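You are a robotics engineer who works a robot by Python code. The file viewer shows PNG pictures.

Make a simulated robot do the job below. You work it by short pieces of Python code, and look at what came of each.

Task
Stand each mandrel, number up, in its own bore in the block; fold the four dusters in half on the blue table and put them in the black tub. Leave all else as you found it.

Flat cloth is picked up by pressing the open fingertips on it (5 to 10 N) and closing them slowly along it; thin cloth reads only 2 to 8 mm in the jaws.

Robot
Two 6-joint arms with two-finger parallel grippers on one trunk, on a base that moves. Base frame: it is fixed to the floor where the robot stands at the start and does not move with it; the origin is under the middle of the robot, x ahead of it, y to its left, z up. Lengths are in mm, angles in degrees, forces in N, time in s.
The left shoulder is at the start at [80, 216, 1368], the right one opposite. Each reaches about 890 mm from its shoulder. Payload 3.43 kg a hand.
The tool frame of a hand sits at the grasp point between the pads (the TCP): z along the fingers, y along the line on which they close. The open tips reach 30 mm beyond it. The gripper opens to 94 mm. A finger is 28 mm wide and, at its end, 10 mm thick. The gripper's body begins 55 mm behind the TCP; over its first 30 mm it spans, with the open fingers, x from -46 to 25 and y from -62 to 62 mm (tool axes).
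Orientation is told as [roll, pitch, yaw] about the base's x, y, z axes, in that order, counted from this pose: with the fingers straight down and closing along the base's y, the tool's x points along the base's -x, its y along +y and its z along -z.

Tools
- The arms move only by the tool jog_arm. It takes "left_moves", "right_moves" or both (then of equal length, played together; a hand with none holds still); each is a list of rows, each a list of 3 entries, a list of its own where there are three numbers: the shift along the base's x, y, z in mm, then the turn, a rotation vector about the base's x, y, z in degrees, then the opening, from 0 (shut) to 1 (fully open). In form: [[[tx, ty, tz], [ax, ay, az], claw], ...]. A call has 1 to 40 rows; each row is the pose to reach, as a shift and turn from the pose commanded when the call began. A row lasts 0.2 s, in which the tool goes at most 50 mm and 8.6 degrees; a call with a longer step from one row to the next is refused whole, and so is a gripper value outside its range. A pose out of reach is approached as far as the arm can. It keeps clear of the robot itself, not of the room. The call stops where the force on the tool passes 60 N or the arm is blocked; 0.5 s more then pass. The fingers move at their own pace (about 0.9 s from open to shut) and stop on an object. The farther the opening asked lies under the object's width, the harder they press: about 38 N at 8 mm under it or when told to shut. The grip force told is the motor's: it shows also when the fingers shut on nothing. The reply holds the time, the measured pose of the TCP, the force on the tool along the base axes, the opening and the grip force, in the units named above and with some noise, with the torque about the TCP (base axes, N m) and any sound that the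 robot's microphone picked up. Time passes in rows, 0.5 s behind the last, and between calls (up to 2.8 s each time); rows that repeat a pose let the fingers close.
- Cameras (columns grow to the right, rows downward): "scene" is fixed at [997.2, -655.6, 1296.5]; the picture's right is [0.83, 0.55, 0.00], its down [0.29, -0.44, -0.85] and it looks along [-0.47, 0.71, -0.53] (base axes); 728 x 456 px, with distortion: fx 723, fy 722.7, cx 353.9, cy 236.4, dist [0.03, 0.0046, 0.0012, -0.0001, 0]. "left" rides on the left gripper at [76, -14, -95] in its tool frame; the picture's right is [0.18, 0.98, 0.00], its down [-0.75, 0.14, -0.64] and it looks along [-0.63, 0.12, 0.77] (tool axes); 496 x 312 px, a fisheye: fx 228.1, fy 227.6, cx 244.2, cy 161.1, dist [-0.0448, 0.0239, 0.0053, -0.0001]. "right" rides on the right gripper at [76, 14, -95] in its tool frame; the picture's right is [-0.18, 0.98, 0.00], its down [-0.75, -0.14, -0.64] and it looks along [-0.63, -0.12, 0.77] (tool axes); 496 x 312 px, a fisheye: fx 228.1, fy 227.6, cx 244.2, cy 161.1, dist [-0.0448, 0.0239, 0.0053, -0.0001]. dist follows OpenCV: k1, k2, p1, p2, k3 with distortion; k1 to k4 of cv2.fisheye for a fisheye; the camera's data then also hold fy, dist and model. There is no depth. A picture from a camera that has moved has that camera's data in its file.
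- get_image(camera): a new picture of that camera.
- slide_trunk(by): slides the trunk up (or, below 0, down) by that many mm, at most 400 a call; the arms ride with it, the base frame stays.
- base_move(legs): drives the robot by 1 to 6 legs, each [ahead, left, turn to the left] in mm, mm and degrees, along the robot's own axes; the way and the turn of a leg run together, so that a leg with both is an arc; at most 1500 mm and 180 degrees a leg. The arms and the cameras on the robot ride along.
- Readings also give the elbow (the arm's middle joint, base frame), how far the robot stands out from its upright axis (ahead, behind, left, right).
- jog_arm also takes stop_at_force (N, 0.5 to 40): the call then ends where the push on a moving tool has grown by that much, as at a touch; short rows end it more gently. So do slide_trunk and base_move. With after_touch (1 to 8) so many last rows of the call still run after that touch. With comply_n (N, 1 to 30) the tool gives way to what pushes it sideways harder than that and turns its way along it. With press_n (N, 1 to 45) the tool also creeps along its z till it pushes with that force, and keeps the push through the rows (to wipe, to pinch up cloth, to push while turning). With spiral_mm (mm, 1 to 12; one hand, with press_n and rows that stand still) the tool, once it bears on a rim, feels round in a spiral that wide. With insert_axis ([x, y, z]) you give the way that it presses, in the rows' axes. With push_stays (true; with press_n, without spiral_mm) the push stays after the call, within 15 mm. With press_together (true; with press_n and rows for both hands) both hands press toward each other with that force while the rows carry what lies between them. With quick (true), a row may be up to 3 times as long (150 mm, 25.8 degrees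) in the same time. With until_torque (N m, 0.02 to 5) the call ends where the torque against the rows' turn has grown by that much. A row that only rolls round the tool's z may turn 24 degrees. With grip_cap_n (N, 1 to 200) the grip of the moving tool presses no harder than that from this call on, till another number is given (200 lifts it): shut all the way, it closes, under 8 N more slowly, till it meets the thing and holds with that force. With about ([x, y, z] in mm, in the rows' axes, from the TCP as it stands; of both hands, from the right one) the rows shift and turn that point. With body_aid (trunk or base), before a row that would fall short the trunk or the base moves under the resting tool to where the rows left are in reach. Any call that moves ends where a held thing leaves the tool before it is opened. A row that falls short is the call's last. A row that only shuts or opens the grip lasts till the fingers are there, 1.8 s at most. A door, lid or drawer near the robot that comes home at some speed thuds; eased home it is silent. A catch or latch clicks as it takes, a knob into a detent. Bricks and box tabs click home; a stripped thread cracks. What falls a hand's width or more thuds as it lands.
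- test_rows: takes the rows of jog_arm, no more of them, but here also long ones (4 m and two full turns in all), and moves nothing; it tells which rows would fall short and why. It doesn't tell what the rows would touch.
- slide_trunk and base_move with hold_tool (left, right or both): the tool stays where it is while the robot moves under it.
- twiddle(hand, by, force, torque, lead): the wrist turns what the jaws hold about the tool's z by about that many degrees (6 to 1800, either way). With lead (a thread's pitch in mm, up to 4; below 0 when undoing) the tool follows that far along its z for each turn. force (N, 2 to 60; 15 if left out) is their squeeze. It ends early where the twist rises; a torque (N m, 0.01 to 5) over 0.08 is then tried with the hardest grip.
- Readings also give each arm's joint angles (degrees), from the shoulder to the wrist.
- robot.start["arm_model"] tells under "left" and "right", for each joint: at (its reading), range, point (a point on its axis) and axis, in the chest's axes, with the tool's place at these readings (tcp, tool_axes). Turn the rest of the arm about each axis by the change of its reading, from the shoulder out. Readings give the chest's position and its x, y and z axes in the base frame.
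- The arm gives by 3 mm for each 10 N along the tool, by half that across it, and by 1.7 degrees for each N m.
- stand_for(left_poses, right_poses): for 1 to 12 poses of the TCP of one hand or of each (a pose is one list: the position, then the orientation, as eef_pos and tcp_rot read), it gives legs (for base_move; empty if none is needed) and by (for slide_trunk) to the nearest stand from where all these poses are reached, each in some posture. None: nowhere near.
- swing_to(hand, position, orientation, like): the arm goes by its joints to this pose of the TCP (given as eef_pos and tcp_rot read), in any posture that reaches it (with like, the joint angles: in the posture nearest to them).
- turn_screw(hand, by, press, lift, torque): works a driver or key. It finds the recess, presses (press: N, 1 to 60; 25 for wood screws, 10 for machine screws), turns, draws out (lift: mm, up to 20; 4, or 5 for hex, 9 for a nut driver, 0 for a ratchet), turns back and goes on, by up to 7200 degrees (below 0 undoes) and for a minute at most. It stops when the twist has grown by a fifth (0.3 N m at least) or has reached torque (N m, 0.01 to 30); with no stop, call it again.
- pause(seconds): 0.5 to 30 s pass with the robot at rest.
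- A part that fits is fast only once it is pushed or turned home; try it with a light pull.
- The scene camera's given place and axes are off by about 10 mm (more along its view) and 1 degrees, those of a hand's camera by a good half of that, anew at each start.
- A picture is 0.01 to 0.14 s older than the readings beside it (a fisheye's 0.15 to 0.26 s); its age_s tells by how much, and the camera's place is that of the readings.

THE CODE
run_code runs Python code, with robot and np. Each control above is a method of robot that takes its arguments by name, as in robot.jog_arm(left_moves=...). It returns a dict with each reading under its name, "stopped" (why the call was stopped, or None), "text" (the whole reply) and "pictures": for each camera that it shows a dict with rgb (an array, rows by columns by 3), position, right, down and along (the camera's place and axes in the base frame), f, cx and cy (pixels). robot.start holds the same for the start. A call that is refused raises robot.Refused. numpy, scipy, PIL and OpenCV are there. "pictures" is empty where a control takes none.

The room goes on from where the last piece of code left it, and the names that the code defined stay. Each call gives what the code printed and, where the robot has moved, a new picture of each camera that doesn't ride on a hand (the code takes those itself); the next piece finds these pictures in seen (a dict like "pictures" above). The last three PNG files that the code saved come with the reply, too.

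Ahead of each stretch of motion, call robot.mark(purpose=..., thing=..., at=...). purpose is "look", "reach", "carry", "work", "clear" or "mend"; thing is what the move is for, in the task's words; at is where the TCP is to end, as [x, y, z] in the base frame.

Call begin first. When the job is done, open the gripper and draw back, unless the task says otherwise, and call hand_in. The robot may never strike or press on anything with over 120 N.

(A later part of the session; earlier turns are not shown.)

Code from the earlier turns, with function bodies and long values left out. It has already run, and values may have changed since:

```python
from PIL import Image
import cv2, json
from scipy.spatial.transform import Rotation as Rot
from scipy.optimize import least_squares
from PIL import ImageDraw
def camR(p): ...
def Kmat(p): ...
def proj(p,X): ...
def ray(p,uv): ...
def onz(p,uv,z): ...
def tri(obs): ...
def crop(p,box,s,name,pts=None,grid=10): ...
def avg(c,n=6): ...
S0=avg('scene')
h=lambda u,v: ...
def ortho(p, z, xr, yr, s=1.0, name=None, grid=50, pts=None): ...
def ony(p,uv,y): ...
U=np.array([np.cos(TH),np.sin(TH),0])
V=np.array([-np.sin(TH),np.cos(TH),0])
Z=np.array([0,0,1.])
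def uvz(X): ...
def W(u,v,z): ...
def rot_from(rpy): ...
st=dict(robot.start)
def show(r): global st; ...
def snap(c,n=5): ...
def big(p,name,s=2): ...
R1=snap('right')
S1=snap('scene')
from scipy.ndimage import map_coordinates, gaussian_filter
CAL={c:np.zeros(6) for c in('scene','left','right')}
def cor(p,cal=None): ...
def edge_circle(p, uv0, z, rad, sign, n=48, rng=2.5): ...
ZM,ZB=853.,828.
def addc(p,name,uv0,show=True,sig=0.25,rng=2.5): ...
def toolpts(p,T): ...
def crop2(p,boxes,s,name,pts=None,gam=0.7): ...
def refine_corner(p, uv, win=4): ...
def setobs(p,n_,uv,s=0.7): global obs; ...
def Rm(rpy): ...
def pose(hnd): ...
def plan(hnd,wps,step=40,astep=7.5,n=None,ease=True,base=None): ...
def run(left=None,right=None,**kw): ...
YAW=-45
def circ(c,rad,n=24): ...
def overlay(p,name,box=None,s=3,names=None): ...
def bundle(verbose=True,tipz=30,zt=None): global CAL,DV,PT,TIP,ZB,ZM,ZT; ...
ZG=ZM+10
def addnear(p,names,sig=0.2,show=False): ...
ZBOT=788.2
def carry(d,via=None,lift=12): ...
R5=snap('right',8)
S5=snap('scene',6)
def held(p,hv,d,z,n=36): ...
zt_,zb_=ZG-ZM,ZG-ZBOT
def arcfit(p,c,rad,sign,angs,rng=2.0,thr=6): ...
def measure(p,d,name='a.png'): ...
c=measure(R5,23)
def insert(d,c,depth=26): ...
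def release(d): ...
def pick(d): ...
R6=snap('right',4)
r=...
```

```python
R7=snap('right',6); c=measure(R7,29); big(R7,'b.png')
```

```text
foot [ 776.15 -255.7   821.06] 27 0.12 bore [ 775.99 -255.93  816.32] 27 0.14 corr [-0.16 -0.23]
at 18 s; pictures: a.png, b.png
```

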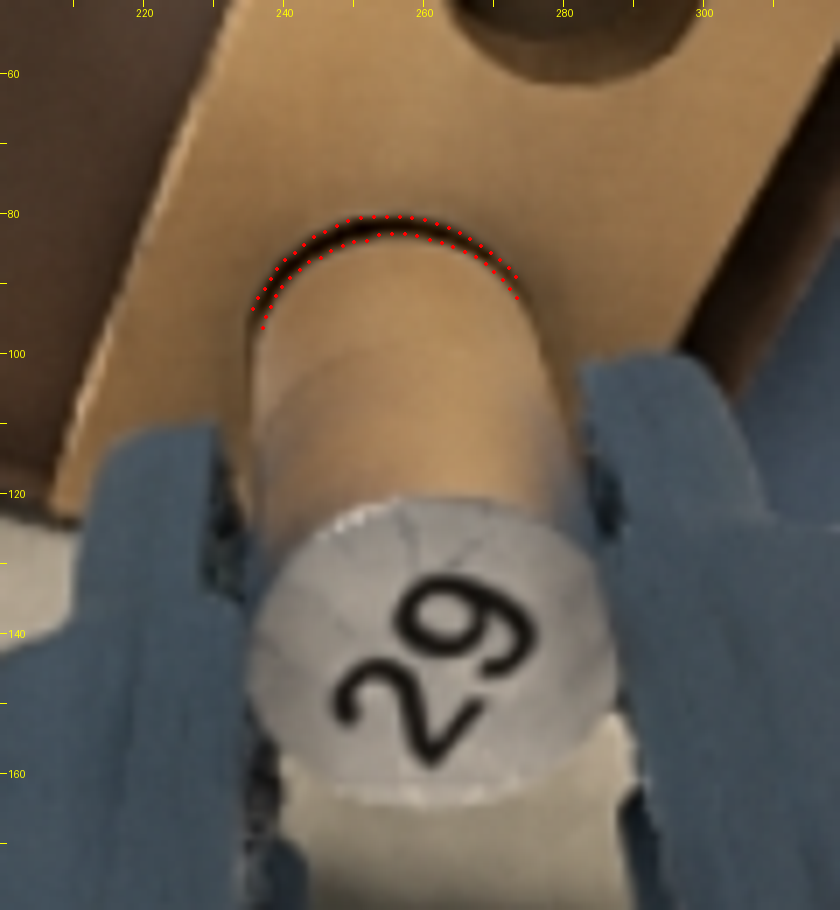

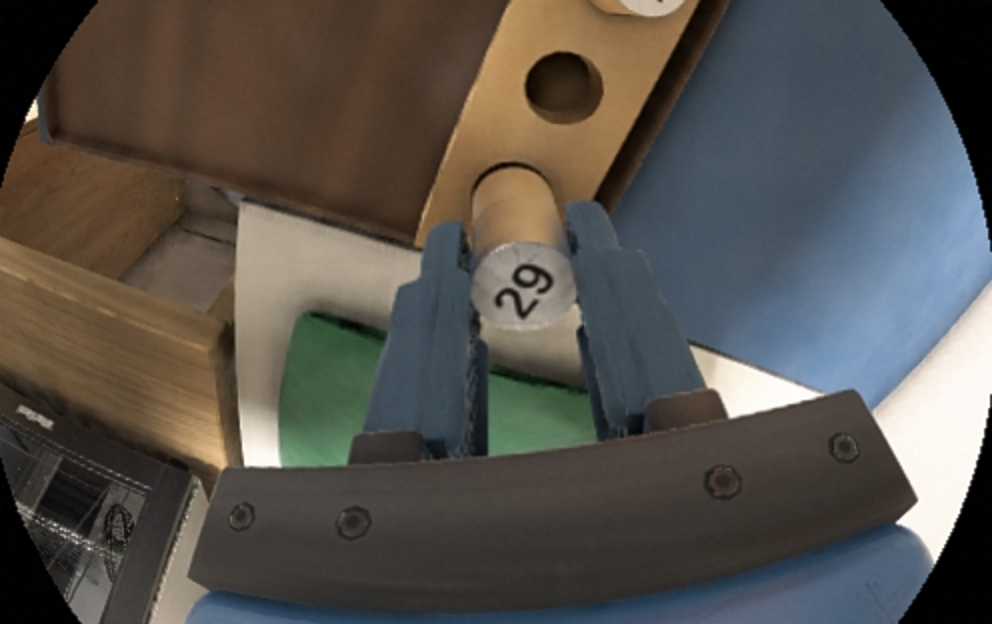

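```python
def show(r,full=False):
    global st; st=r
    for hnd in SHOW:
        print(hnd,np.array(r[hnd+'_eef_pos']),np.array(r[hnd+'_tcp_rot']),'F',np.array(r[hnd+'_ft_force']),'w',r[hnd+'_gripper_width'],'g',r[hnd+'_gripper_force'],'q',r[hnd+'_joint angles'])
    print('  t',r['time'],'stopped',r['stopped'],'chest',r['chest position'])
    known=set(robot.start.keys())
    ex={k:v for k,v in r.items() if k not in known and 'joints allow' not in k and not k.startswith('stopped')}
    if ex: print(ex)
SHOW=['right']
def cycle(d,c,nxt):
    r=insert(d,c,24.5 if False else 26)
    if ZG+ZB-ZBOT-r['right_eef_pos'][2]<19: print('NOT IN'); return False
    release(d)
    if nxt is None: return True
    r=pick(nxt)
    if abs(r['right_gripper_width']-(nxt-1.2))>1.5: print('GRIP?'); return False
    carry(nxt); return True
cycle(29,c,14)
```

```text
right [ 776.  -256.5  860.2] [  0.    0.1 -45.1] F [ 0.2 -0.5  0.1] w 28.0 g 38.0 q [21.4, 34.3, 0.0, 48.9, 0.1, -83.3, 34.2]
  t 20.3 stopped stopped in row 9 (right hand): the force on the tool changed by as much as was asked; the commanded pose now lies on the row's line, as far along as the tool got chest [121.9, 43.5, 1417.6]
depth 20.157395839396713
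right [ 775.7 -256.2  891.8] [  0.1   0.  -45.1] F [ 0.9 -0.9 -0.9] w 37.6 g 0.1 q [21.4, 32.8, 0.0, 57.3, 0.1, -90.1, 34.3]
  t 22.0 stopped None chest [122.0, 43.5, 1417.6]
right [ 613.8 -227.3  852. ] [ -0.1  -0.2 -45.1] F [-0.2 -2.6  0.4] w 12.4 g 38.6 q [21.5, 3.8, 0.0, 92.6, -0.2, -96.2, 34.1]
  t 24.6 stopped None chest [121.9, 43.4, 1417.7]
aim [ 613.7 -227.1  852.2]
right [731.1 -58.5 885.6] [  0.   -0.3 -45.1] F [ 0.9 -1.4 -1.3] w 12.4 g 38.1 q [-0.6, 23.9, 0.0, 70.9, -0.2, -94.6, 56.2]
  t 27.4 stopped None chest [121.9, 43.4, 1417.7]
aim [731.4 -58.5 885.4]
at 27 s; pictures: scene
```

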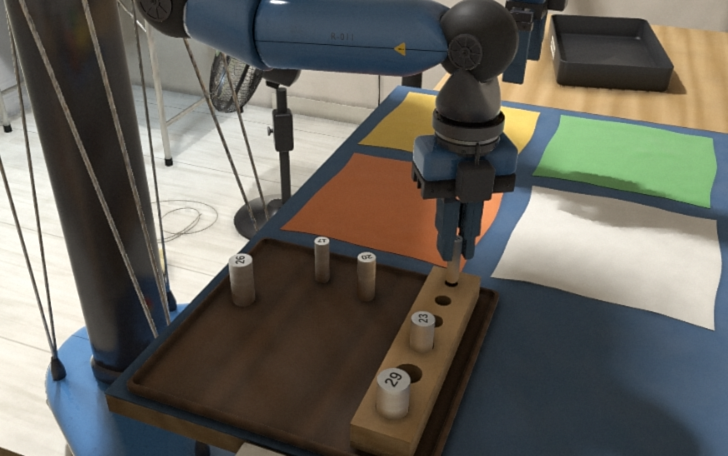

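```python
R7=snap('right',6); c=measure(R7,14); big(R7,'b.png')
```

```text
foot [731.33 -58.89 821.56] 27 0.09 bore [731.03 -59.27 816.32] 27 0.12 corr [-0.3  -0.38]
at 27 s; pictures: a.png, b.png
```

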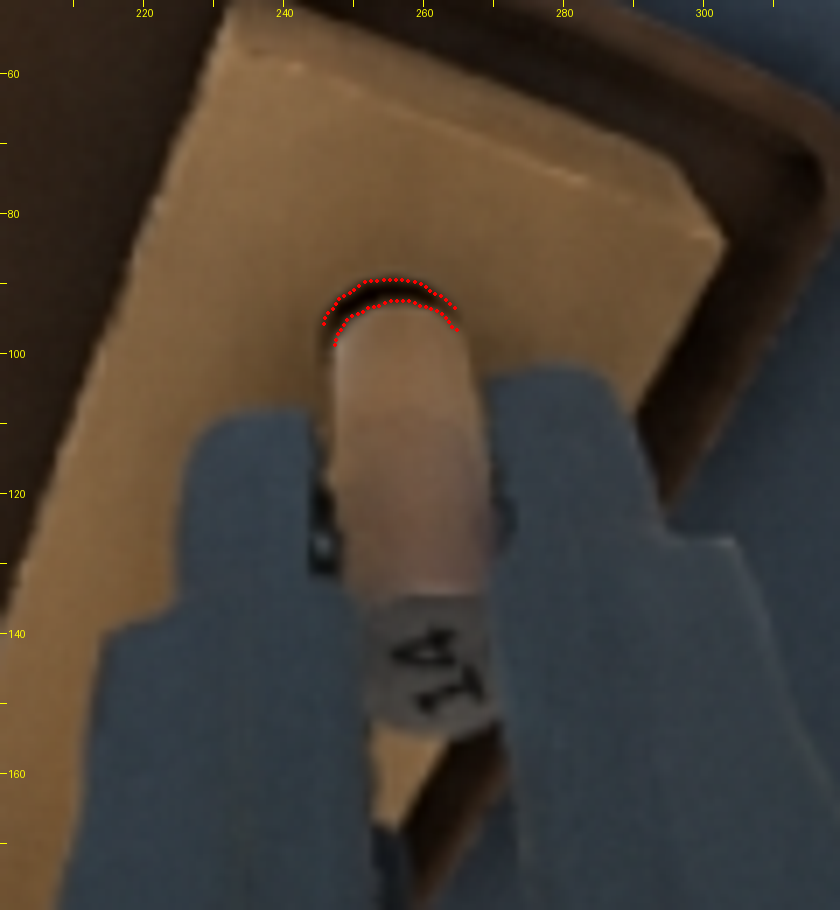

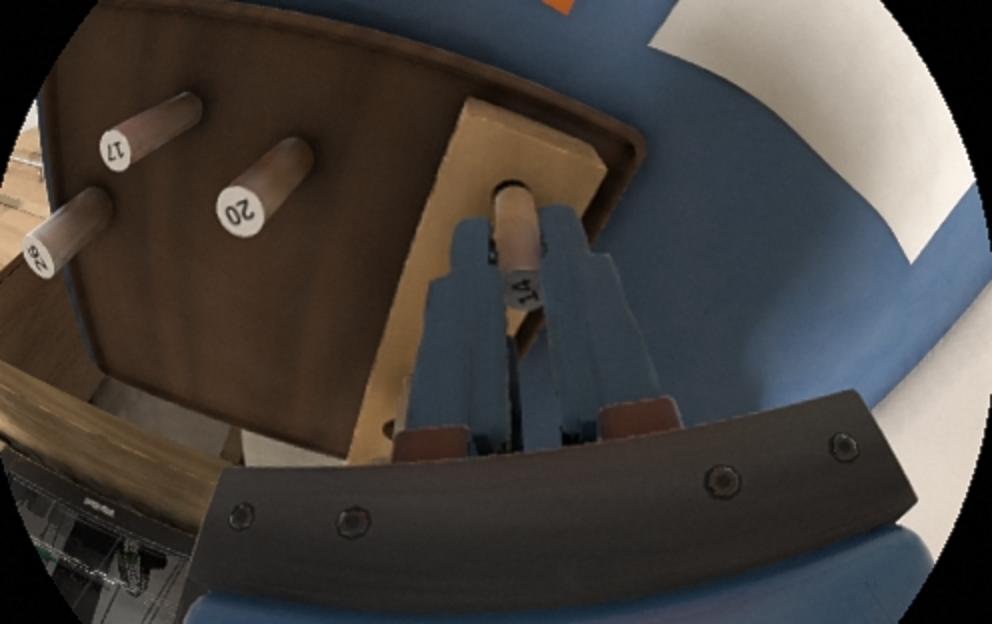

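```python
addnear(R7,['m20','m17','m26'],sig=.4)
cycle(14,c,26)
```

```text
m20 off [-0.29, -0.96, 0.0] dia 19.93 sd 0.11 n 48
m17 off [-0.05, -0.54, 0.0] dia 16.79 sd 0.13 n 48
m26 off [0.52, 0.24, 0.0] dia 25.88 sd 0.51 n 45
right [731.3 -58.2 860. ] [ -0.1  -0.2 -45.1] F [0.8 0.3 0.1] w 12.4 g 38.2 q [-0.6, 24.3, 0.0, 65.6, -0.2, -89.8, 56.3]
  t 30.0 stopped stopped in row 9 (right hand): the force on the tool changed by as much as was asked; the commanded pose now lies on the row's line, as far along as the tool got chest [121.8, 43.5, 1417.6]
depth 20.35739583939676
right [731.  -58.6 891. ] [ -0.1  -0.3 -45.1] F [-0.1  1.   0. ] w 22.4 g 0.0 q [-0.6, 23.8, 0.0, 71.9, -0.3, -95.7, 56.2]
  t 31.4 stopped None chest [121.9, 43.5, 1417.6]
right [ 534.9 -187.5  852.3] [  0.    0.1 -44.6] F [ 1.7 -1.3 -0.7] w 24.8 g 37.6 q [17.0, -9.4, 0.0, 106.6, 0.0, -97.3, 38.1]
  t 34.7 stopped None chest [121.9, 43.4, 1417.6]
aim [ 534.8 -187.1  852.2]
right [ 765.9 -210.5  885.8] [  0.2   0.4 -45.1] F [ 0.5 -0.5 -0.4] w 24.8 g 38.1 q [16.8, 29.6, 0.0, 61.6, 0.4, -91.4, 38.9]
  t 37.7 stopped None chest [121.9, 43.4, 1417.7]
aim [ 765.6 -210.8  885.4]
at 38 s; pictures: scene
```

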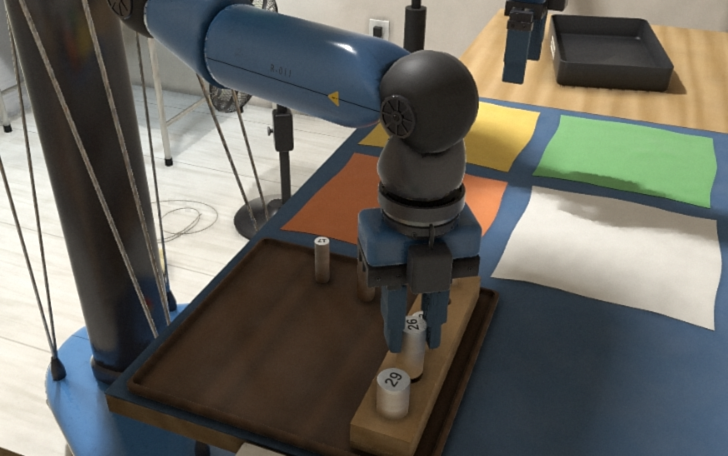

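```python
R7=snap('right',6); c=measure(R7,26); big(R7,'b.png')
```

```text
foot [ 765.48 -210.39  821.76] 27 0.12 bore [ 765.54 -211.07  816.32] 27 0.29 corr [ 0.06 -0.68]
at 38 s; pictures: a.png, b.png
```

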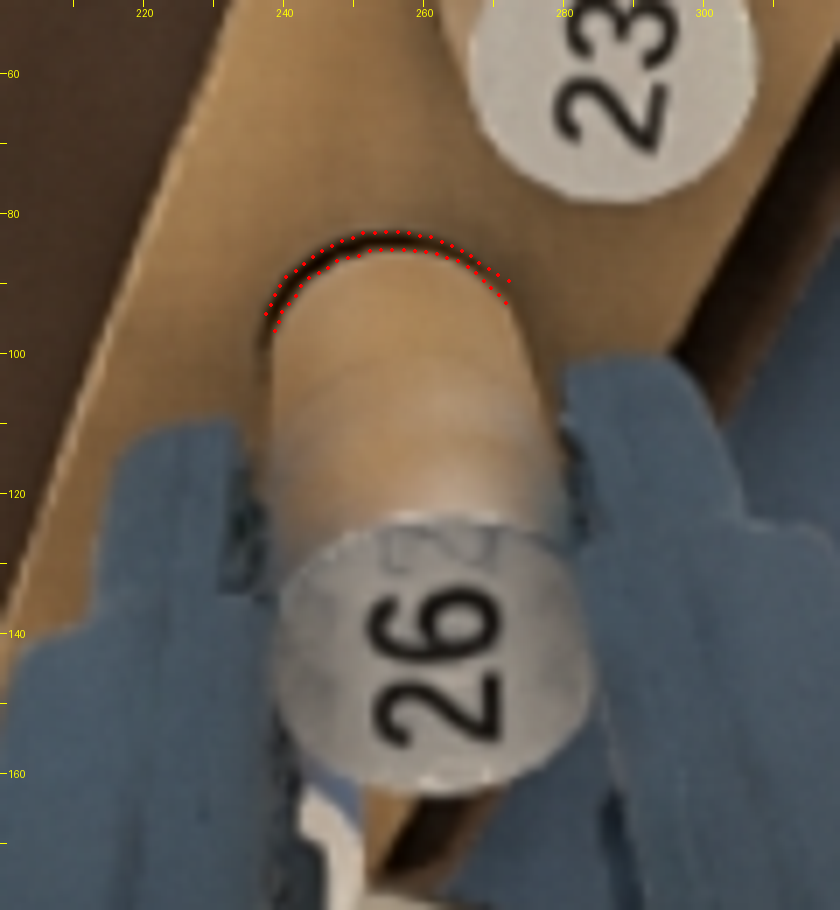

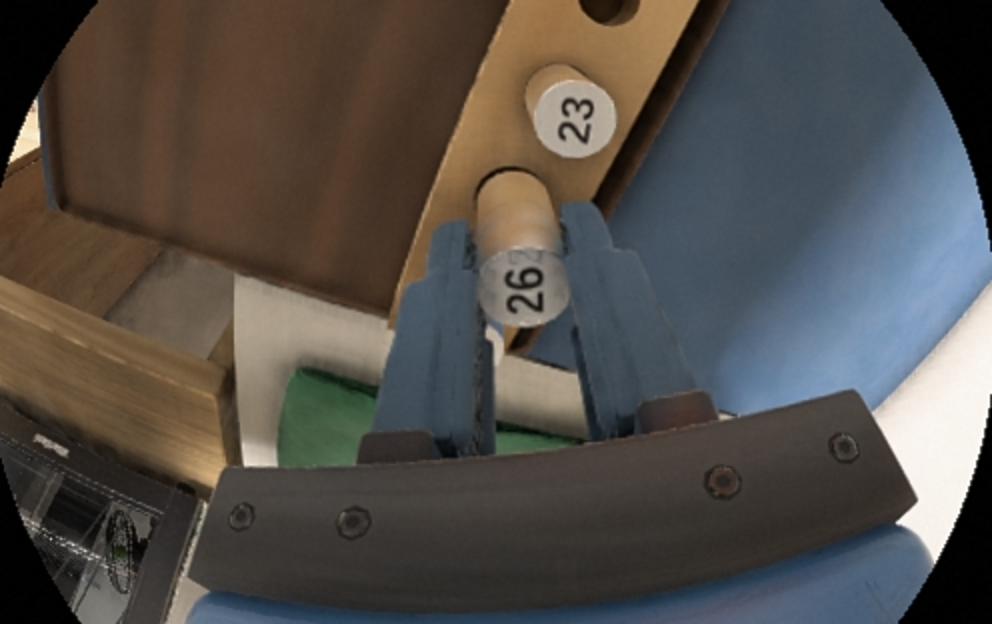

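```python
cycle(26,c*0.8,20)
```

```text
right [ 766.2 -211.2  860.2] [  0.1   0.4 -45.1] F [ 0.2 -1.3 -0.6] w 24.8 g 38.0 q [16.9, 30.5, 0.0, 55.5, 0.4, -86.3, 38.8]
  t 40.2 stopped stopped in row 9 (right hand): the force on the tool changed by as much as was asked; the commanded pose now lies on the row's line, as far along as the tool got chest [122.1, 43.5, 1417.6]
depth 20.157395839396713
right [ 765.7 -210.9  892.2] [  0.1   0.3 -45.1] F [-0.5 -1.6 -0.6] w 34.8 g 0.0 q [16.8, 29.5, 0.0, 63.0, 0.3, -92.7, 38.8]
  t 41.9 stopped None chest [122.0, 43.5, 1417.6]
right [ 646.1 -102.5  852.1] [  0.1  -0.1 -45.2] F [ 2.1 -1.4  1. ] w 18.4 g 38.1 q [3.3, 8.4, 0.0, 87.0, 0.0, -95.2, 52.4]
  t 44.6 stopped None chest [121.9, 43.5, 1417.6]
aim [ 646.  -102.1  852.2]
right [ 746.8 -128.8  884.8] [  0.1   0.  -45.2] F [ 0.1 -3.2 -0.9] w 18.4 g 37.5 q [7.7, 25.1, 0.0, 68.8, 0.0, -93.8, 48.0]
  t 46.3 stopped None chest [122.5, 43.4, 1417.6]
aim [ 747.2 -129.   885.4]
at 46 s; pictures: scene
```

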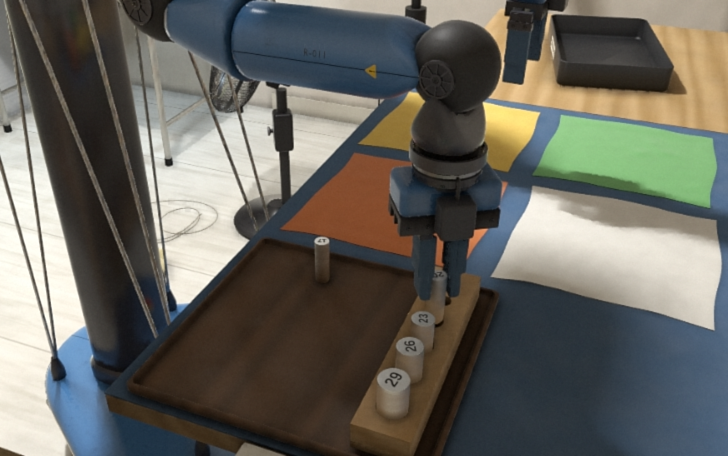

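```python
R7=snap('right',6); c=measure(R7,20); big(R7,'b.png')
```

```text
foot [ 747.07 -128.89  820.76] 27 0.1 bore [ 747.74 -128.98  816.32] 26 0.17 corr [ 0.67 -0.09]
at 46 s; pictures: a.png, b.png
```

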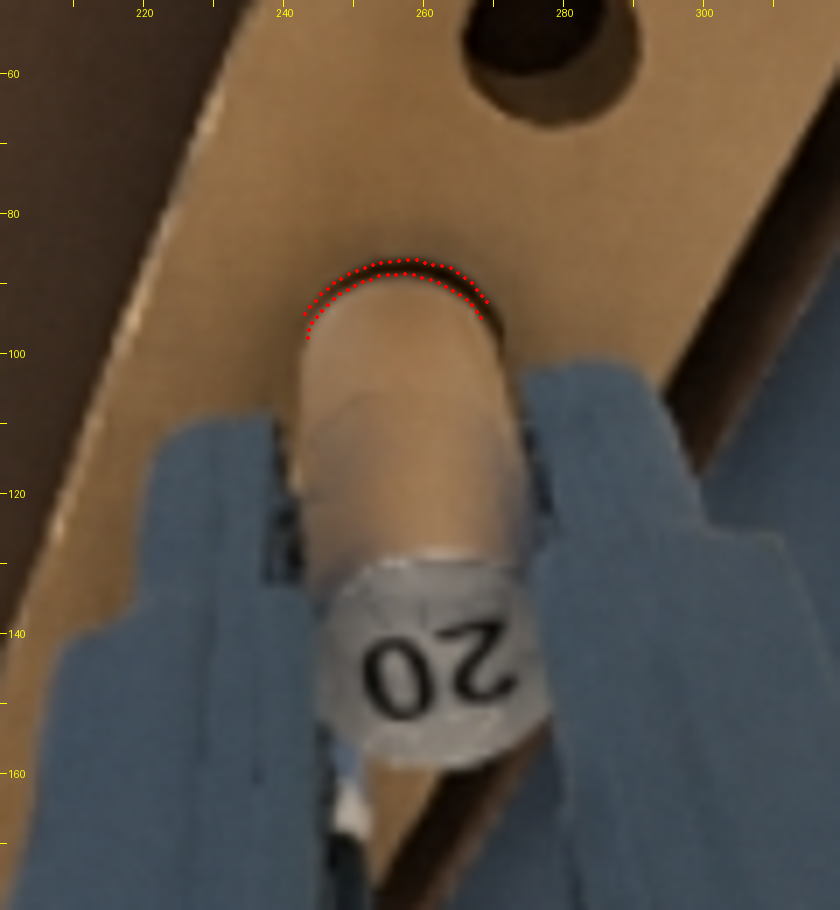

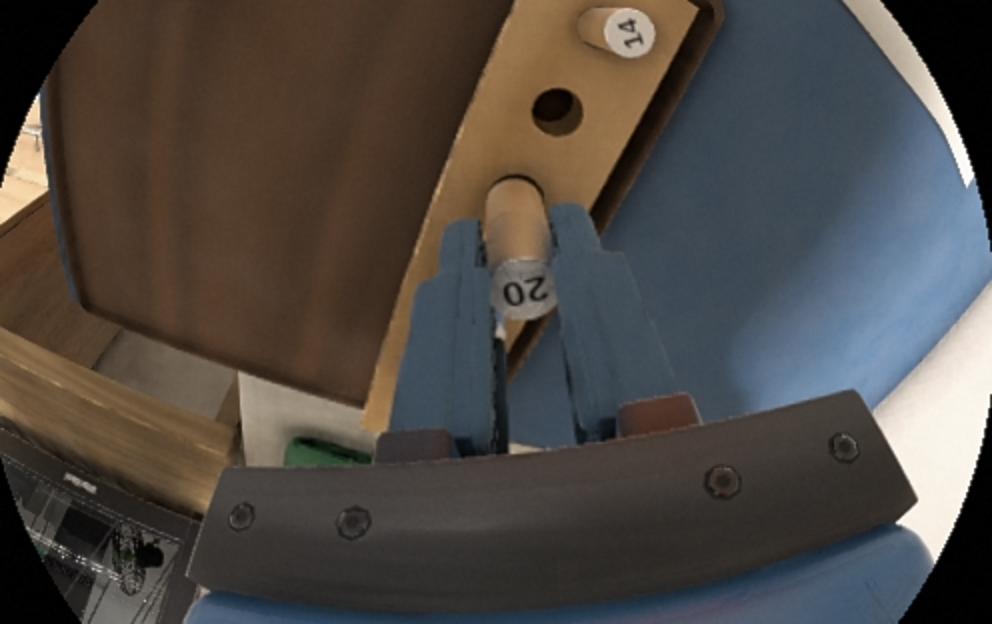

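```python
cycle(20,c*0.8,17)
```

```text
right [ 747.6 -128.9  860. ] [  0.1   0.  -45.1] F [-2.  -1.9  0.4] w 18.4 g 38.1 q [7.7, 25.9, 0.0, 63.2, 0.0, -89.0, 47.9]
  t 48.7 stopped stopped in row 9 (right hand): the force on the tool changed by as much as was asked; the commanded pose now lies on the row's line, as far along as the tool got chest [121.8, 43.5, 1417.6]
depth 20.35739583939676
right [ 747.1 -129.1  891.9] [  0.1   0.  -45.1] F [ 0.2 -2.  -2.5] w 28.8 g 0.1 q [7.7, 25.2, 0.0, 69.9, 0.0, -95.0, 47.9]
  t 50.1 stopped None chest [122.0, 43.5, 1417.6]
right [ 585.7 -103.9  852. ] [  0.1   0.  -44.6] F [-0.2 -2.2 -2.4] w 15.6 g 37.9 q [2.3, -1.2, 0.0, 98.3, 0.0, -97.1, 52.9]
  t 52.8 stopped None chest [121.9, 43.5, 1417.6]
aim [ 585.3 -104.1  852.2]
right [739.  -92.6 885.1] [ -0.2   0.2 -45.2] F [ 0.3 -2.2 -0.5] w 15.6 g 38.1 q [3.5, 24.5, 0.0, 69.9, 0.0, -94.6, 52.2]
  t 54.9 stopped None chest [122.5, 43.6, 1417.6]
aim [739.1 -92.4 885.4]
at 55 s; pictures: scene
```

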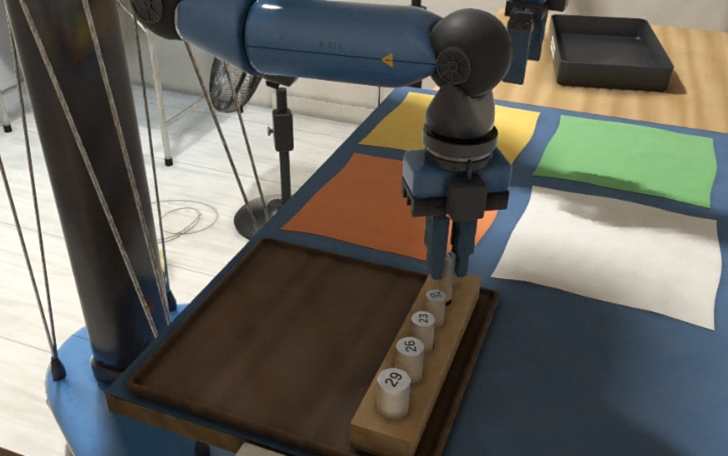

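```python
R7=snap('right',6); c=measure(R7,17); big(R7,'b.png')
```

```text
foot [738.86 -92.86 821.06] 27 0.08 bore [739.11 -92.41 816.32] 27 0.12 corr [0.25 0.45]
at 55 s; pictures: a.png, b.png
```

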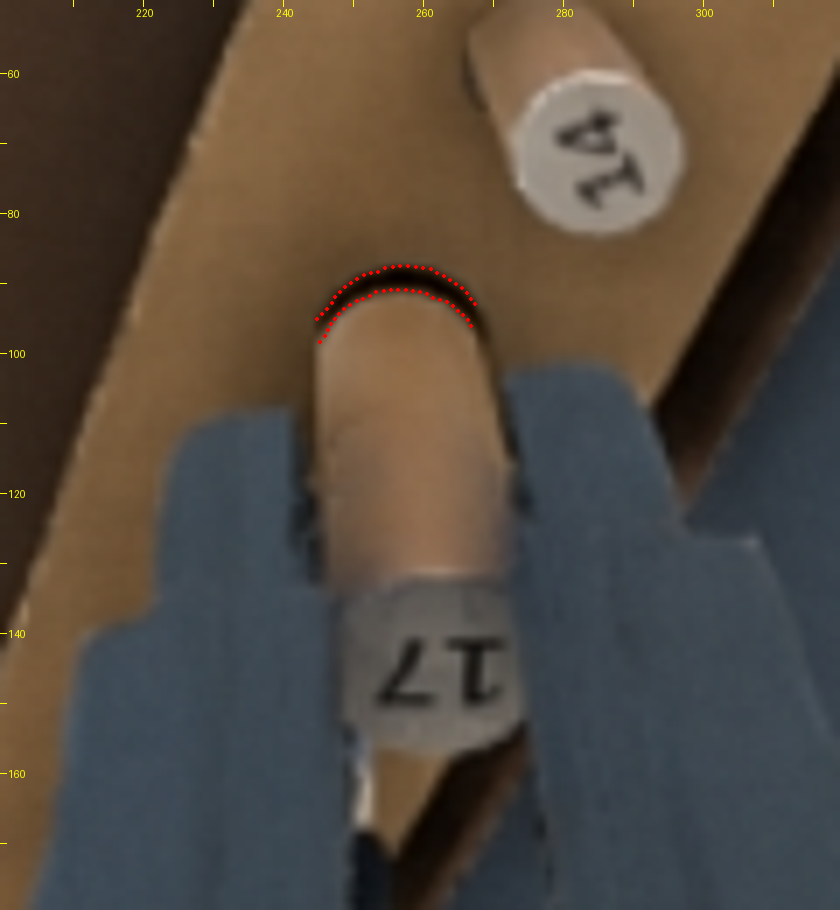

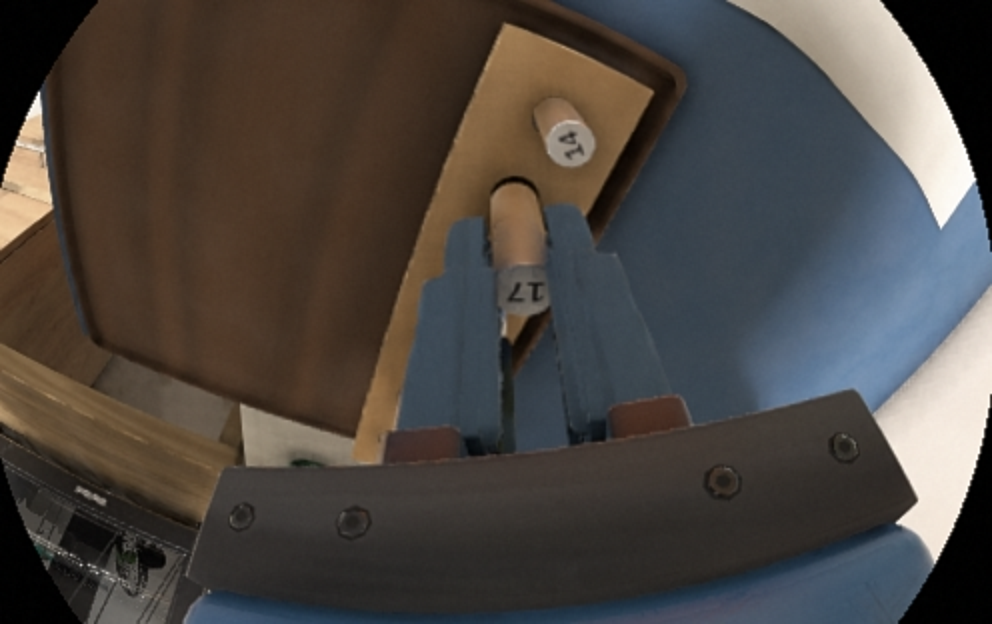

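```python
cycle(17,c*0.8,None)
bundle(False); print(ZM,ZB,ZT,CAL)
def orthoT(p,z,ur,vr,s=1.0,name=None,grid=50,pts=None):
    # table axes: up=+u, left=+v
    q=cor(p); us=np.arange(ur[1],ur[0],-1/s); vs=np.arange(vr[1],vr[0],-1/s)
    Vv,Uu=np.meshgrid(vs,us); Wd=Uu.reshape(-1,1)*U+Vv.reshape(-1,1)*V+z*Z
    uv=proj(q,Wd)
    if p['model']!='fisheye': uv[((Wd-q['position'])@q['along'])<0]=-1
    uv=uv.reshape(Uu.shape+(2,)).astype(np.float32); o=cv2.remap(p['rgb'],uv[...,0],uv[...,1],cv2.INTER_CUBIC)
    if name:
        im=Image.fromarray(o);d=ImageDraw.Draw(im)
        for x in range(int(np.ceil(ur[0]/grid)*grid),int(ur[1]),grid):
            v=(ur[1]-x)*s; d.text((2,v-5),str(x),fill=(255,0,255))
            for y in range(int(np.ceil(vr[0]/grid)*grid),int(vr[1]),grid):
                u=(vr[1]-y)*s; d.line([u-2,v,u+2,v],fill=(255,0,255)); d.line([u,v-2,u,v+2],fill=(255,0,255))
        for y in range(int(np.ceil(vr[0]/grid)*grid),int(vr[1]),grid):
            u=(vr[1]-y)*s; d.text((u-10,2),str(y),fill=(255,0,255))
        if pts is not None:
            for a in pts:
                u=(vr[1]-a[1])*s;v=(ur[1]-a[0])*s; d.ellipse([u-2,v-2,u+2,v+2],fill=(255,0,0))
        im.save(name)
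    return o
orthoT(S1,ZT,(380,1050),(-250,550),1.6,'a.png')
for k in PT:
    if k[0]=='c': print(k,uvz(PT[k]))
for z in (830,836,842):
  t=onz(cor(S0),[(558.5,60),(674,67.5),(645,19),(551,14)],z); print(z,uvz(t).round().tolist(),np.linalg.norm(t-np.roll(t,1,0),axis=1))
print(uvz(onz(cor(S0),[(556,84),(666,91),(637.5,37.5)],ZT)))
L3=snap('left',6); orthoT(L3,ZT,(450,1150),(200,1100),1.4,'b.png')
```

```text
right [739.6 -92.1 859.7] [ -0.2   0.2 -45.1] F [-2.5  0.6 -1.5] w 15.6 g 38.4 q [3.5, 25.2, 0.0, 64.2, 0.0, -89.6, 52.2]
  t 57.5 stopped stopped in row 9 (right hand): the force on the tool changed by as much as was asked; the commanded pose now lies on the row's line, as far along as the tool got chest [121.5, 43.5, 1417.6]
depth 20.657395839396713
right [739.  -91.9 891.3] [ -0.2   0.2 -45.1] F [ 0.9 -2.1 -1.5] w 25.6 g 0.1 q [3.4, 24.5, 0.0, 70.9, 0.0, -95.7, 52.2]
  t 59.2 stopped None chest [122.0, 43.5, 1417.6]
842.2148803906879 816.4233220103582 780.2215836284371 {'scene': array([ 3.4,  4.4, -8.8, -0.9, -0.5, -0.9]), 'left': array([ 2.6, -3.5,  8.3,  0.2, -0.3, -0.5]), 'right': array([-10.1,   0.5,  11.1,  -0.1,   0.2,   0.1])}
cgFL [[972.9 434.4 780.2]]
cgFR [[974.5 180.9 780.2]]
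cgNL [[722.6 426.6 780.2]]
cgNR [[725.3 174.4 780.2]]
coFL [[697.8 135.5 780.2]]
coFR [[ 701.4 -116.4  780.2]]
coNL [[447.7 131.6 780.2]]
coNR [[ 450.9 -121.4  780.2]]
cwFL [[983.3 147.2 780.2]]
cwFR [[ 985.6 -106.   780.2]]
cwNL [[733.2 141.  780.2]]
cwNR [[ 736.7 -110.5  780.2]]
cyFL [[687.  421.  780.2]]
cyFR [[689.8 168.6 780.2]]
cyNR [[440.  165.  780.2]]
830 [[685.0, 570.0, 830.0], [889.0, 617.0, 830.0], [810.0, 926.0, 830.0], [611.0, 879.0, 830.0]] [318.  210.  319.4 204.6]
836 [[687.0, 552.0, 836.0], [889.0, 599.0, 836.0], [810.0, 904.0, 836.0], [614.0, 857.0, 836.0]] [313.9 207.3 315.3 202. ]
842 [[690.0, 534.0, 842.0], [889.0, 580.0, 842.0], [811.0, 881.0, 842.0], [617.0, 835.0, 842.0]] [309.8 204.6 311.2 199.4]
[[687.2 575.1 780.2]
 [886.4 625.6 780.2]
 [802.1 951.4 780.2]]
at 59 s; pictures: scene, a.png, b.png
```

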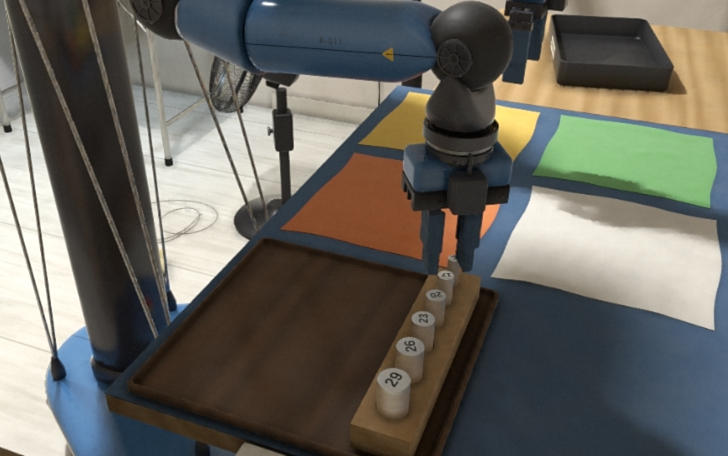

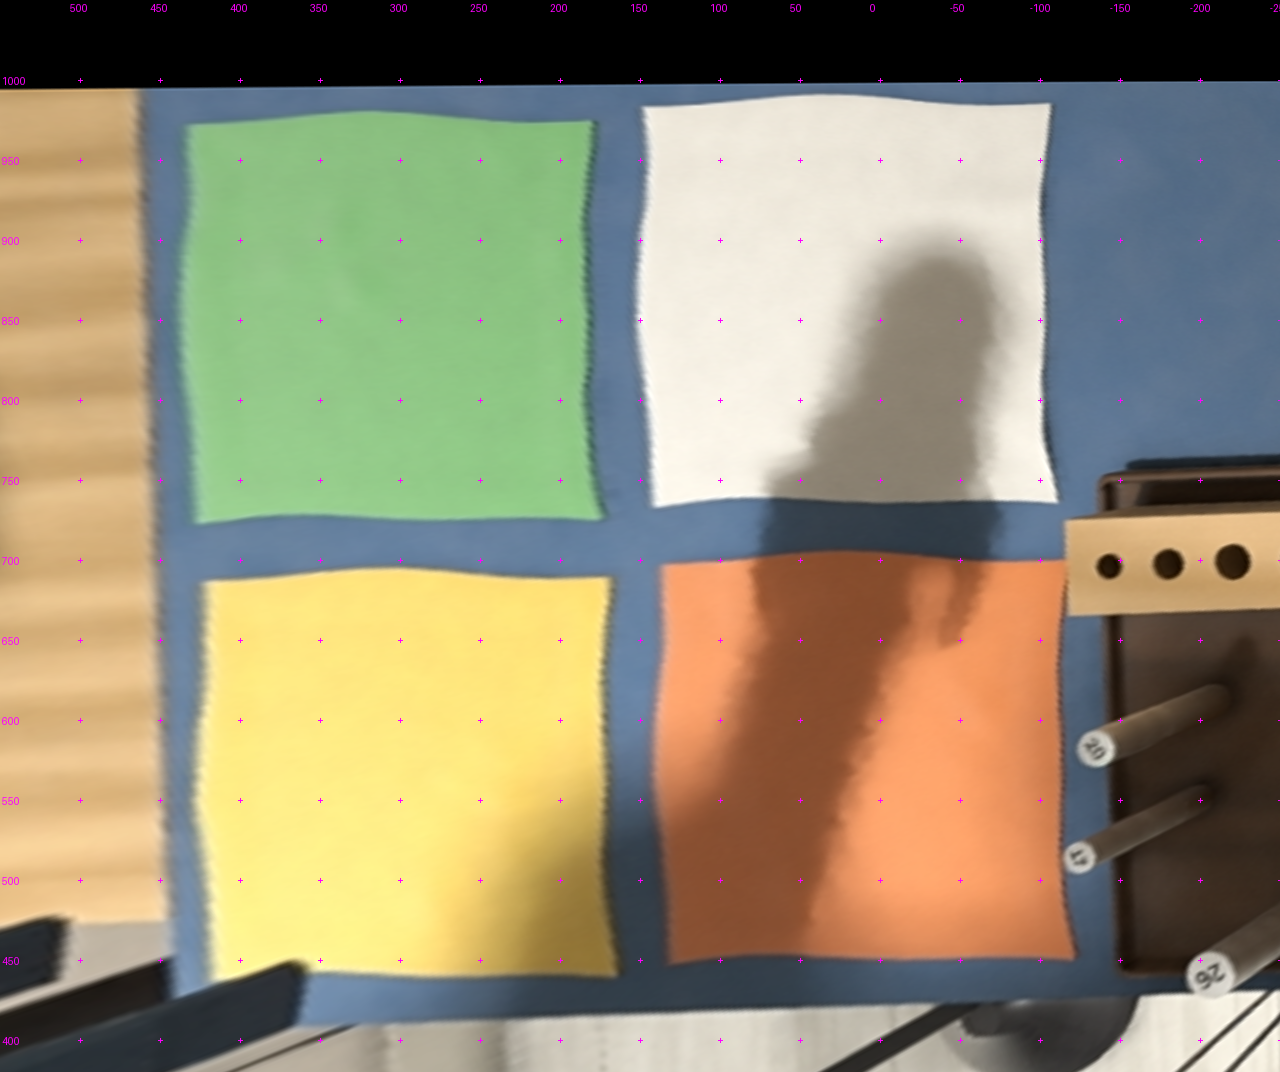

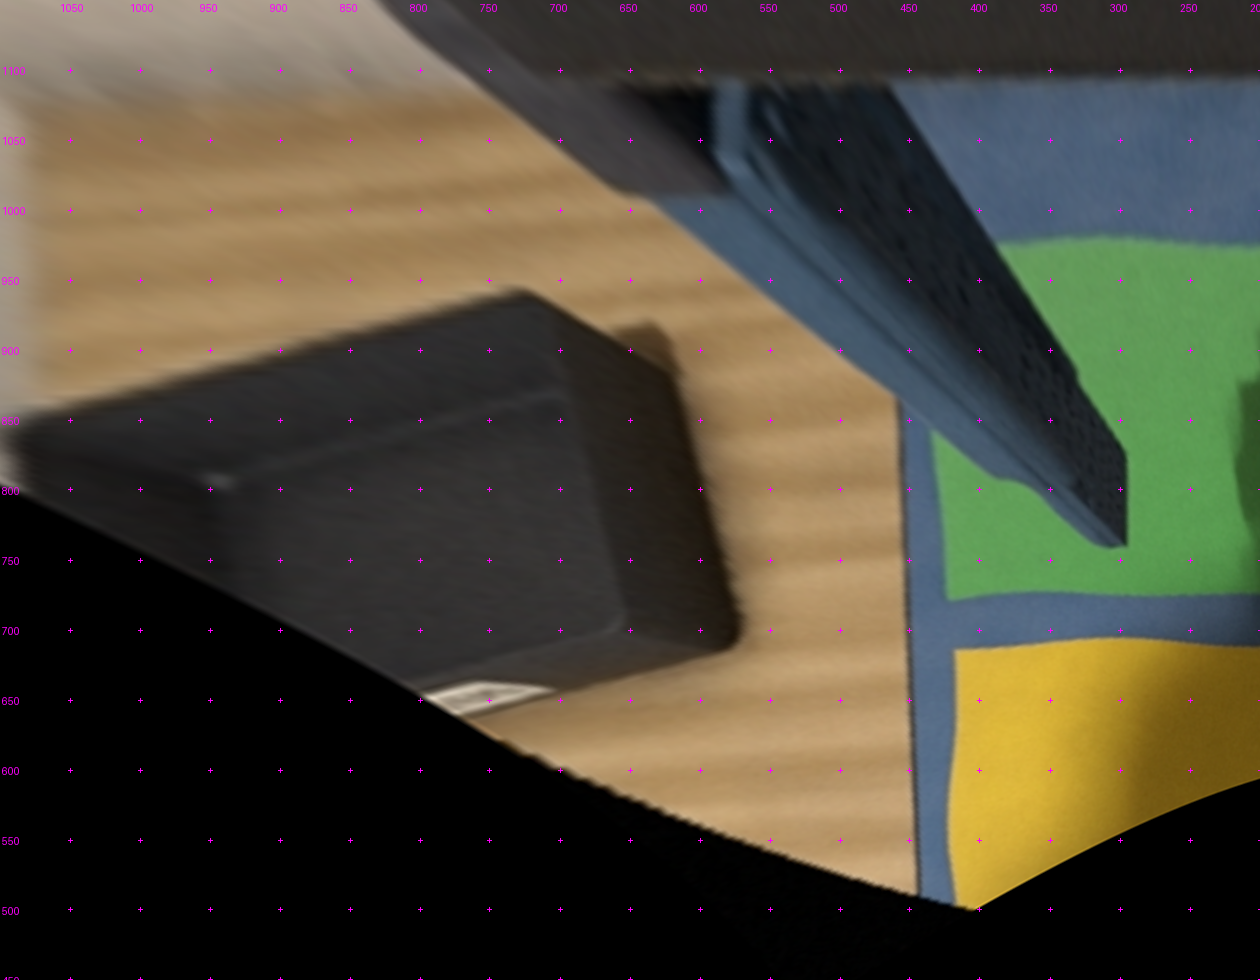

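```python
S6=snap('scene',6)
def gam(p,g=0.6): return (255*(p['rgb']/255.)**g).astype(np.uint8)
crop(gam(S0),(0,270,280,456),4,'a.png'); crop(gam(S6),(0,270,280,456),4,'b.png'); crop(gam(R1,.8),(150,0,496,200),4,'c.png')
```

```text
at 59 s; pictures: a.png, b.png, c.png
```

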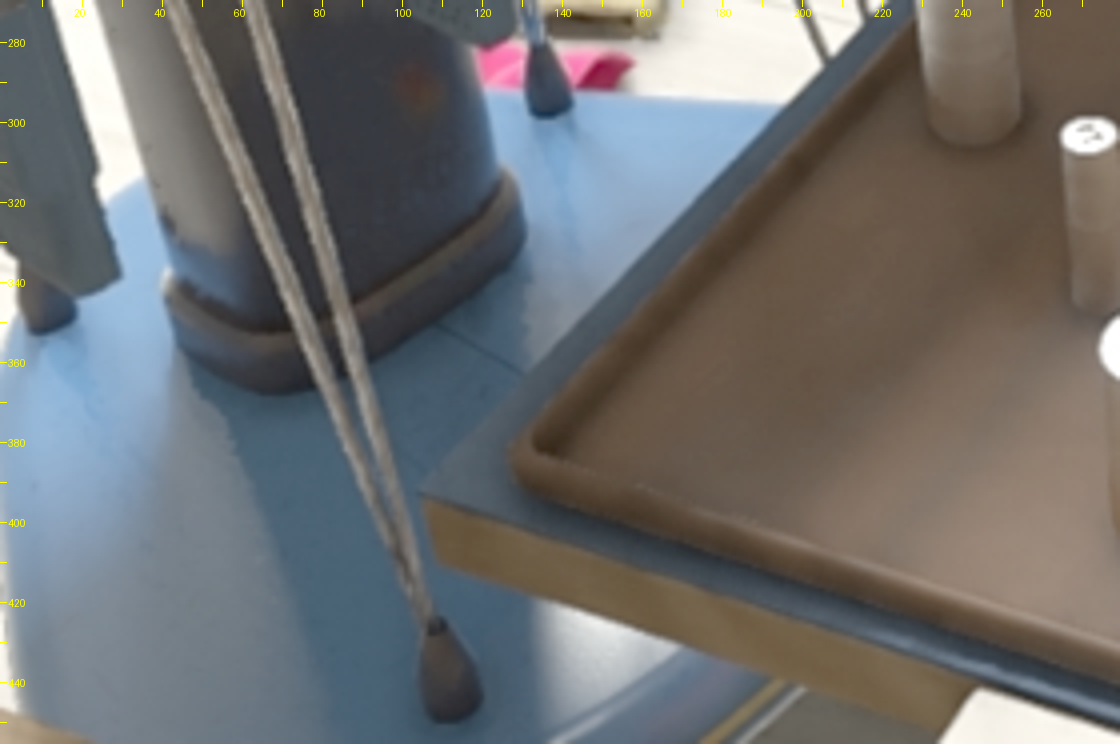

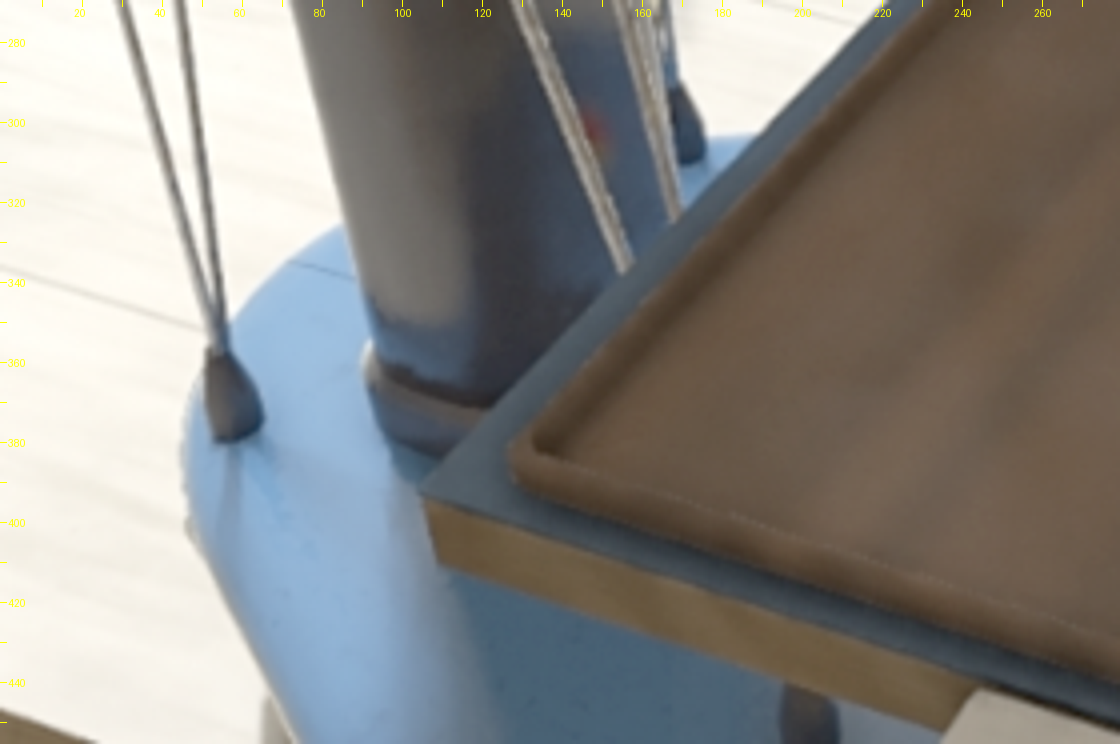

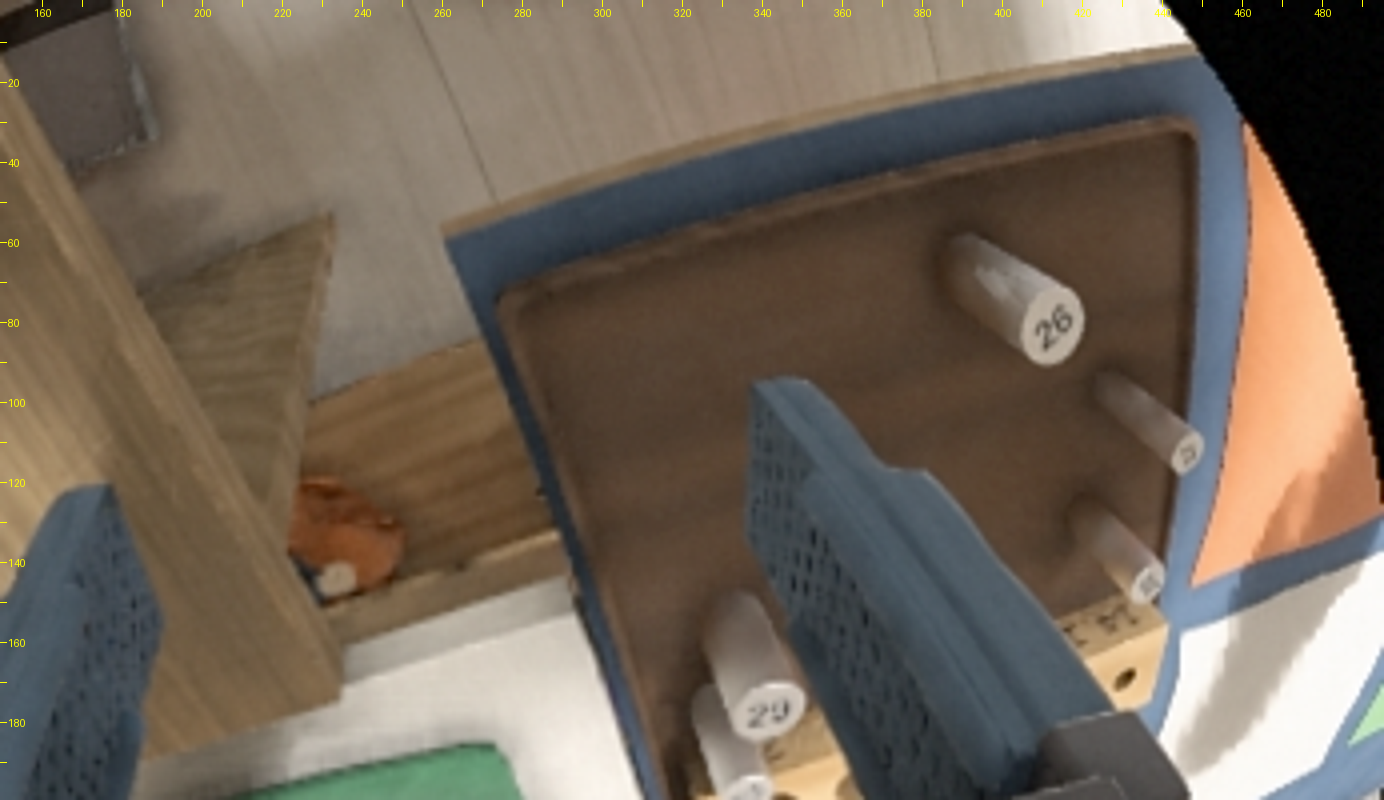

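```python
def inrobot(p,x,y,hd):
    q=dict(cor(p)); Rr=Rot.from_euler('z',hd,degrees=True).as_matrix()
    q['position']=(q['position']-[x,y,0])@Rr
    for k in('right','down','along'): q[k]=q[k]@Rr
    return q
A=inrobot(S0,1.7,-1.1,.1);B=inrobot(S6,120.7,42.1,10.6)
print(tri([(A,(11,349)),(B,(58,376))]),tri([(A,(137,296)),(B,(171,307))]),tri([(A,(104,292)),(B,(149,302))]))
for z in(300,340):
    print(z,'front top',onz(A,[(140,455),(170,432)],z).tolist(),'anchor',onz(A,[(112,444)],z),'rear',onz(B,[(85,326),(60,349),(45,385),(55,420),(74,455),(180,304)],z).round().tolist())
for z in(150,200,250): print(z,'skirt',onz(A,[(184,455),(200,442)],z).round().tolist())
X,e=tri([(cor(S0),(243,441.5)),(cor(R1),(292,153))]);print('white top edge',uvz(X),e)
print('shelf front',[uvz(onz(cor(R1),[(228,99),(269,85)],z)).round().tolist() for z in(0,100,200)])
print('panel',uvz(onz(cor(R1),[(232,53)],0)))
```

```text
(array([-214.5, -113.2,  279.9]), [1.1, 1.1]) (array([-138.8,  154.5,  282.5]), [0.1, 0.1]) (array([-106.8,   54.9,  374. ]), [3.3, 3.3])
300 front top [[229.34641347075092, -162.20097954173195, 299.9999999999999], [233.8664599876132, -97.2269435103791, 300.0]] anchor [[ 170.7 -173.   300. ]] rear [[-250.0, 10.0, 300.0], [-246.0, -67.0, 300.0], [-199.0, -158.0, 300.0], [-119.0, -218.0, 300.0], [-32.0, -267.0, 300.0], [-112.0, 154.0, 300.0]]
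340 front top [[260.35956378912147, -182.26827415991596, 340.0], [264.6983330078509, -119.90003381155361, 340.0000000000001]] anchor [[ 204.  -192.6  340. ]] rear [[-210.0, -24.0, 340.0], [-207.0, -99.0, 340.0], [-162.0, -186.0, 340.0], [-84.0, -244.0, 340.0], [-1.0, -290.0, 340.0], [-78.0, 114.0, 340.0]]
150 skirt [[185.0, -38.0, 150.0], [187.0, 3.0, 150.0]]
200 skirt [[220.0, -65.0, 200.0], [223.0, -26.0, 200.0]]
250 skirt [[256.0, -93.0, 250.0], [258.0, -55.0, 250.0]]
white top edge [[ 596.3 -458.1  781.1]] [1.3, 1.3]
shelf front [[[783.0, -697.0, 0.0], [783.0, -479.0, 0.0]], [[744.0, -674.0, 100.0], [744.0, -476.0, 100.0]], [[704.0, -651.0, 200.0], [704.0, -474.0, 200.0]]]
panel [[ 565.5 -586.1    0. ]]
at 59 s; pictures: none, as the robot has not moved
```

```python
SHOW=['left','right']
HD=10.5
def both(wl,wr,step=40,astep=7.8,ease=True):
    a=plan('left',wl,step,astep,ease=ease); b=plan('right',wr,step,astep,ease=ease); n=max(len(a),len(b))
    return plan('left',wl,step,astep,n=n,ease=ease),plan('right',wr,step,astep,n=n,ease=ease)
def maxstep(rows):
    A=np.array([[0]*6]+[r[0]+r[1] for r in rows]); D=np.diff(A,axis=0); return np.linalg.norm(D[:,:3],axis=1).max().round(1),np.linalg.norm(D[:,3:],axis=1).max().round(1)
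RL,RR=(0,0,HD-90),(0,0,HD+90)
gl,gr=W(573.7,125,0),W(575.8,-97,0)
OP=44
pr,_=pose('right')
l,r_=both([(gl*.85+.15*pose('left')[0]*[1,1,0]+880*Z,(0,0,HD-80),50),(gl+835*Z,RL,OP)],
          [(pr*[1,1,0]*.7+.3*gr+903*Z,(0,0,0),35),(pr*[1,1,0]*.12+.88*gr+885*Z,(0,0,72),OP),(gr+835*Z,RR,OP)])
print(len(l),maxstep(l),maxstep(r_),robot.test_rows(left_moves=l,right_moves=r_)['text'])
robot.mark(purpose='reach',thing='orange duster',at=(gr+810*Z).tolist())
r=run(l,r_); print(uvz([r['left_eef_pos'],r['right_eef_pos']]))
```

```text
23 (np.float64(15.7), np.float64(4.8)) (np.float64(13.1), np.float64(7.8)) every row is in reach
left [541.  227.5 834.7] [ -0.1  -0.2 -79.4] F [-0.7  0.2 -0.6] w 44.8 g 0.1 q [-16.8, 4.2, 0.0, 89.1, 0.2, -93.3, -73.1]
right [583.7  10.2 835.1] [  0.    0.  100.5] F [-0.7 -1.2 -1.1] w 44.8 g 0.1 q [-15.0, 3.9, 0.0, 89.4, 0.0, -93.3, -75.0]
  t 64.1 stopped None chest [121.9, 43.6, 1417.7]
[[573.4 125.1 834.7]
 [575.8 -96.3 835.1]]
at 64 s; pictures: scene
```

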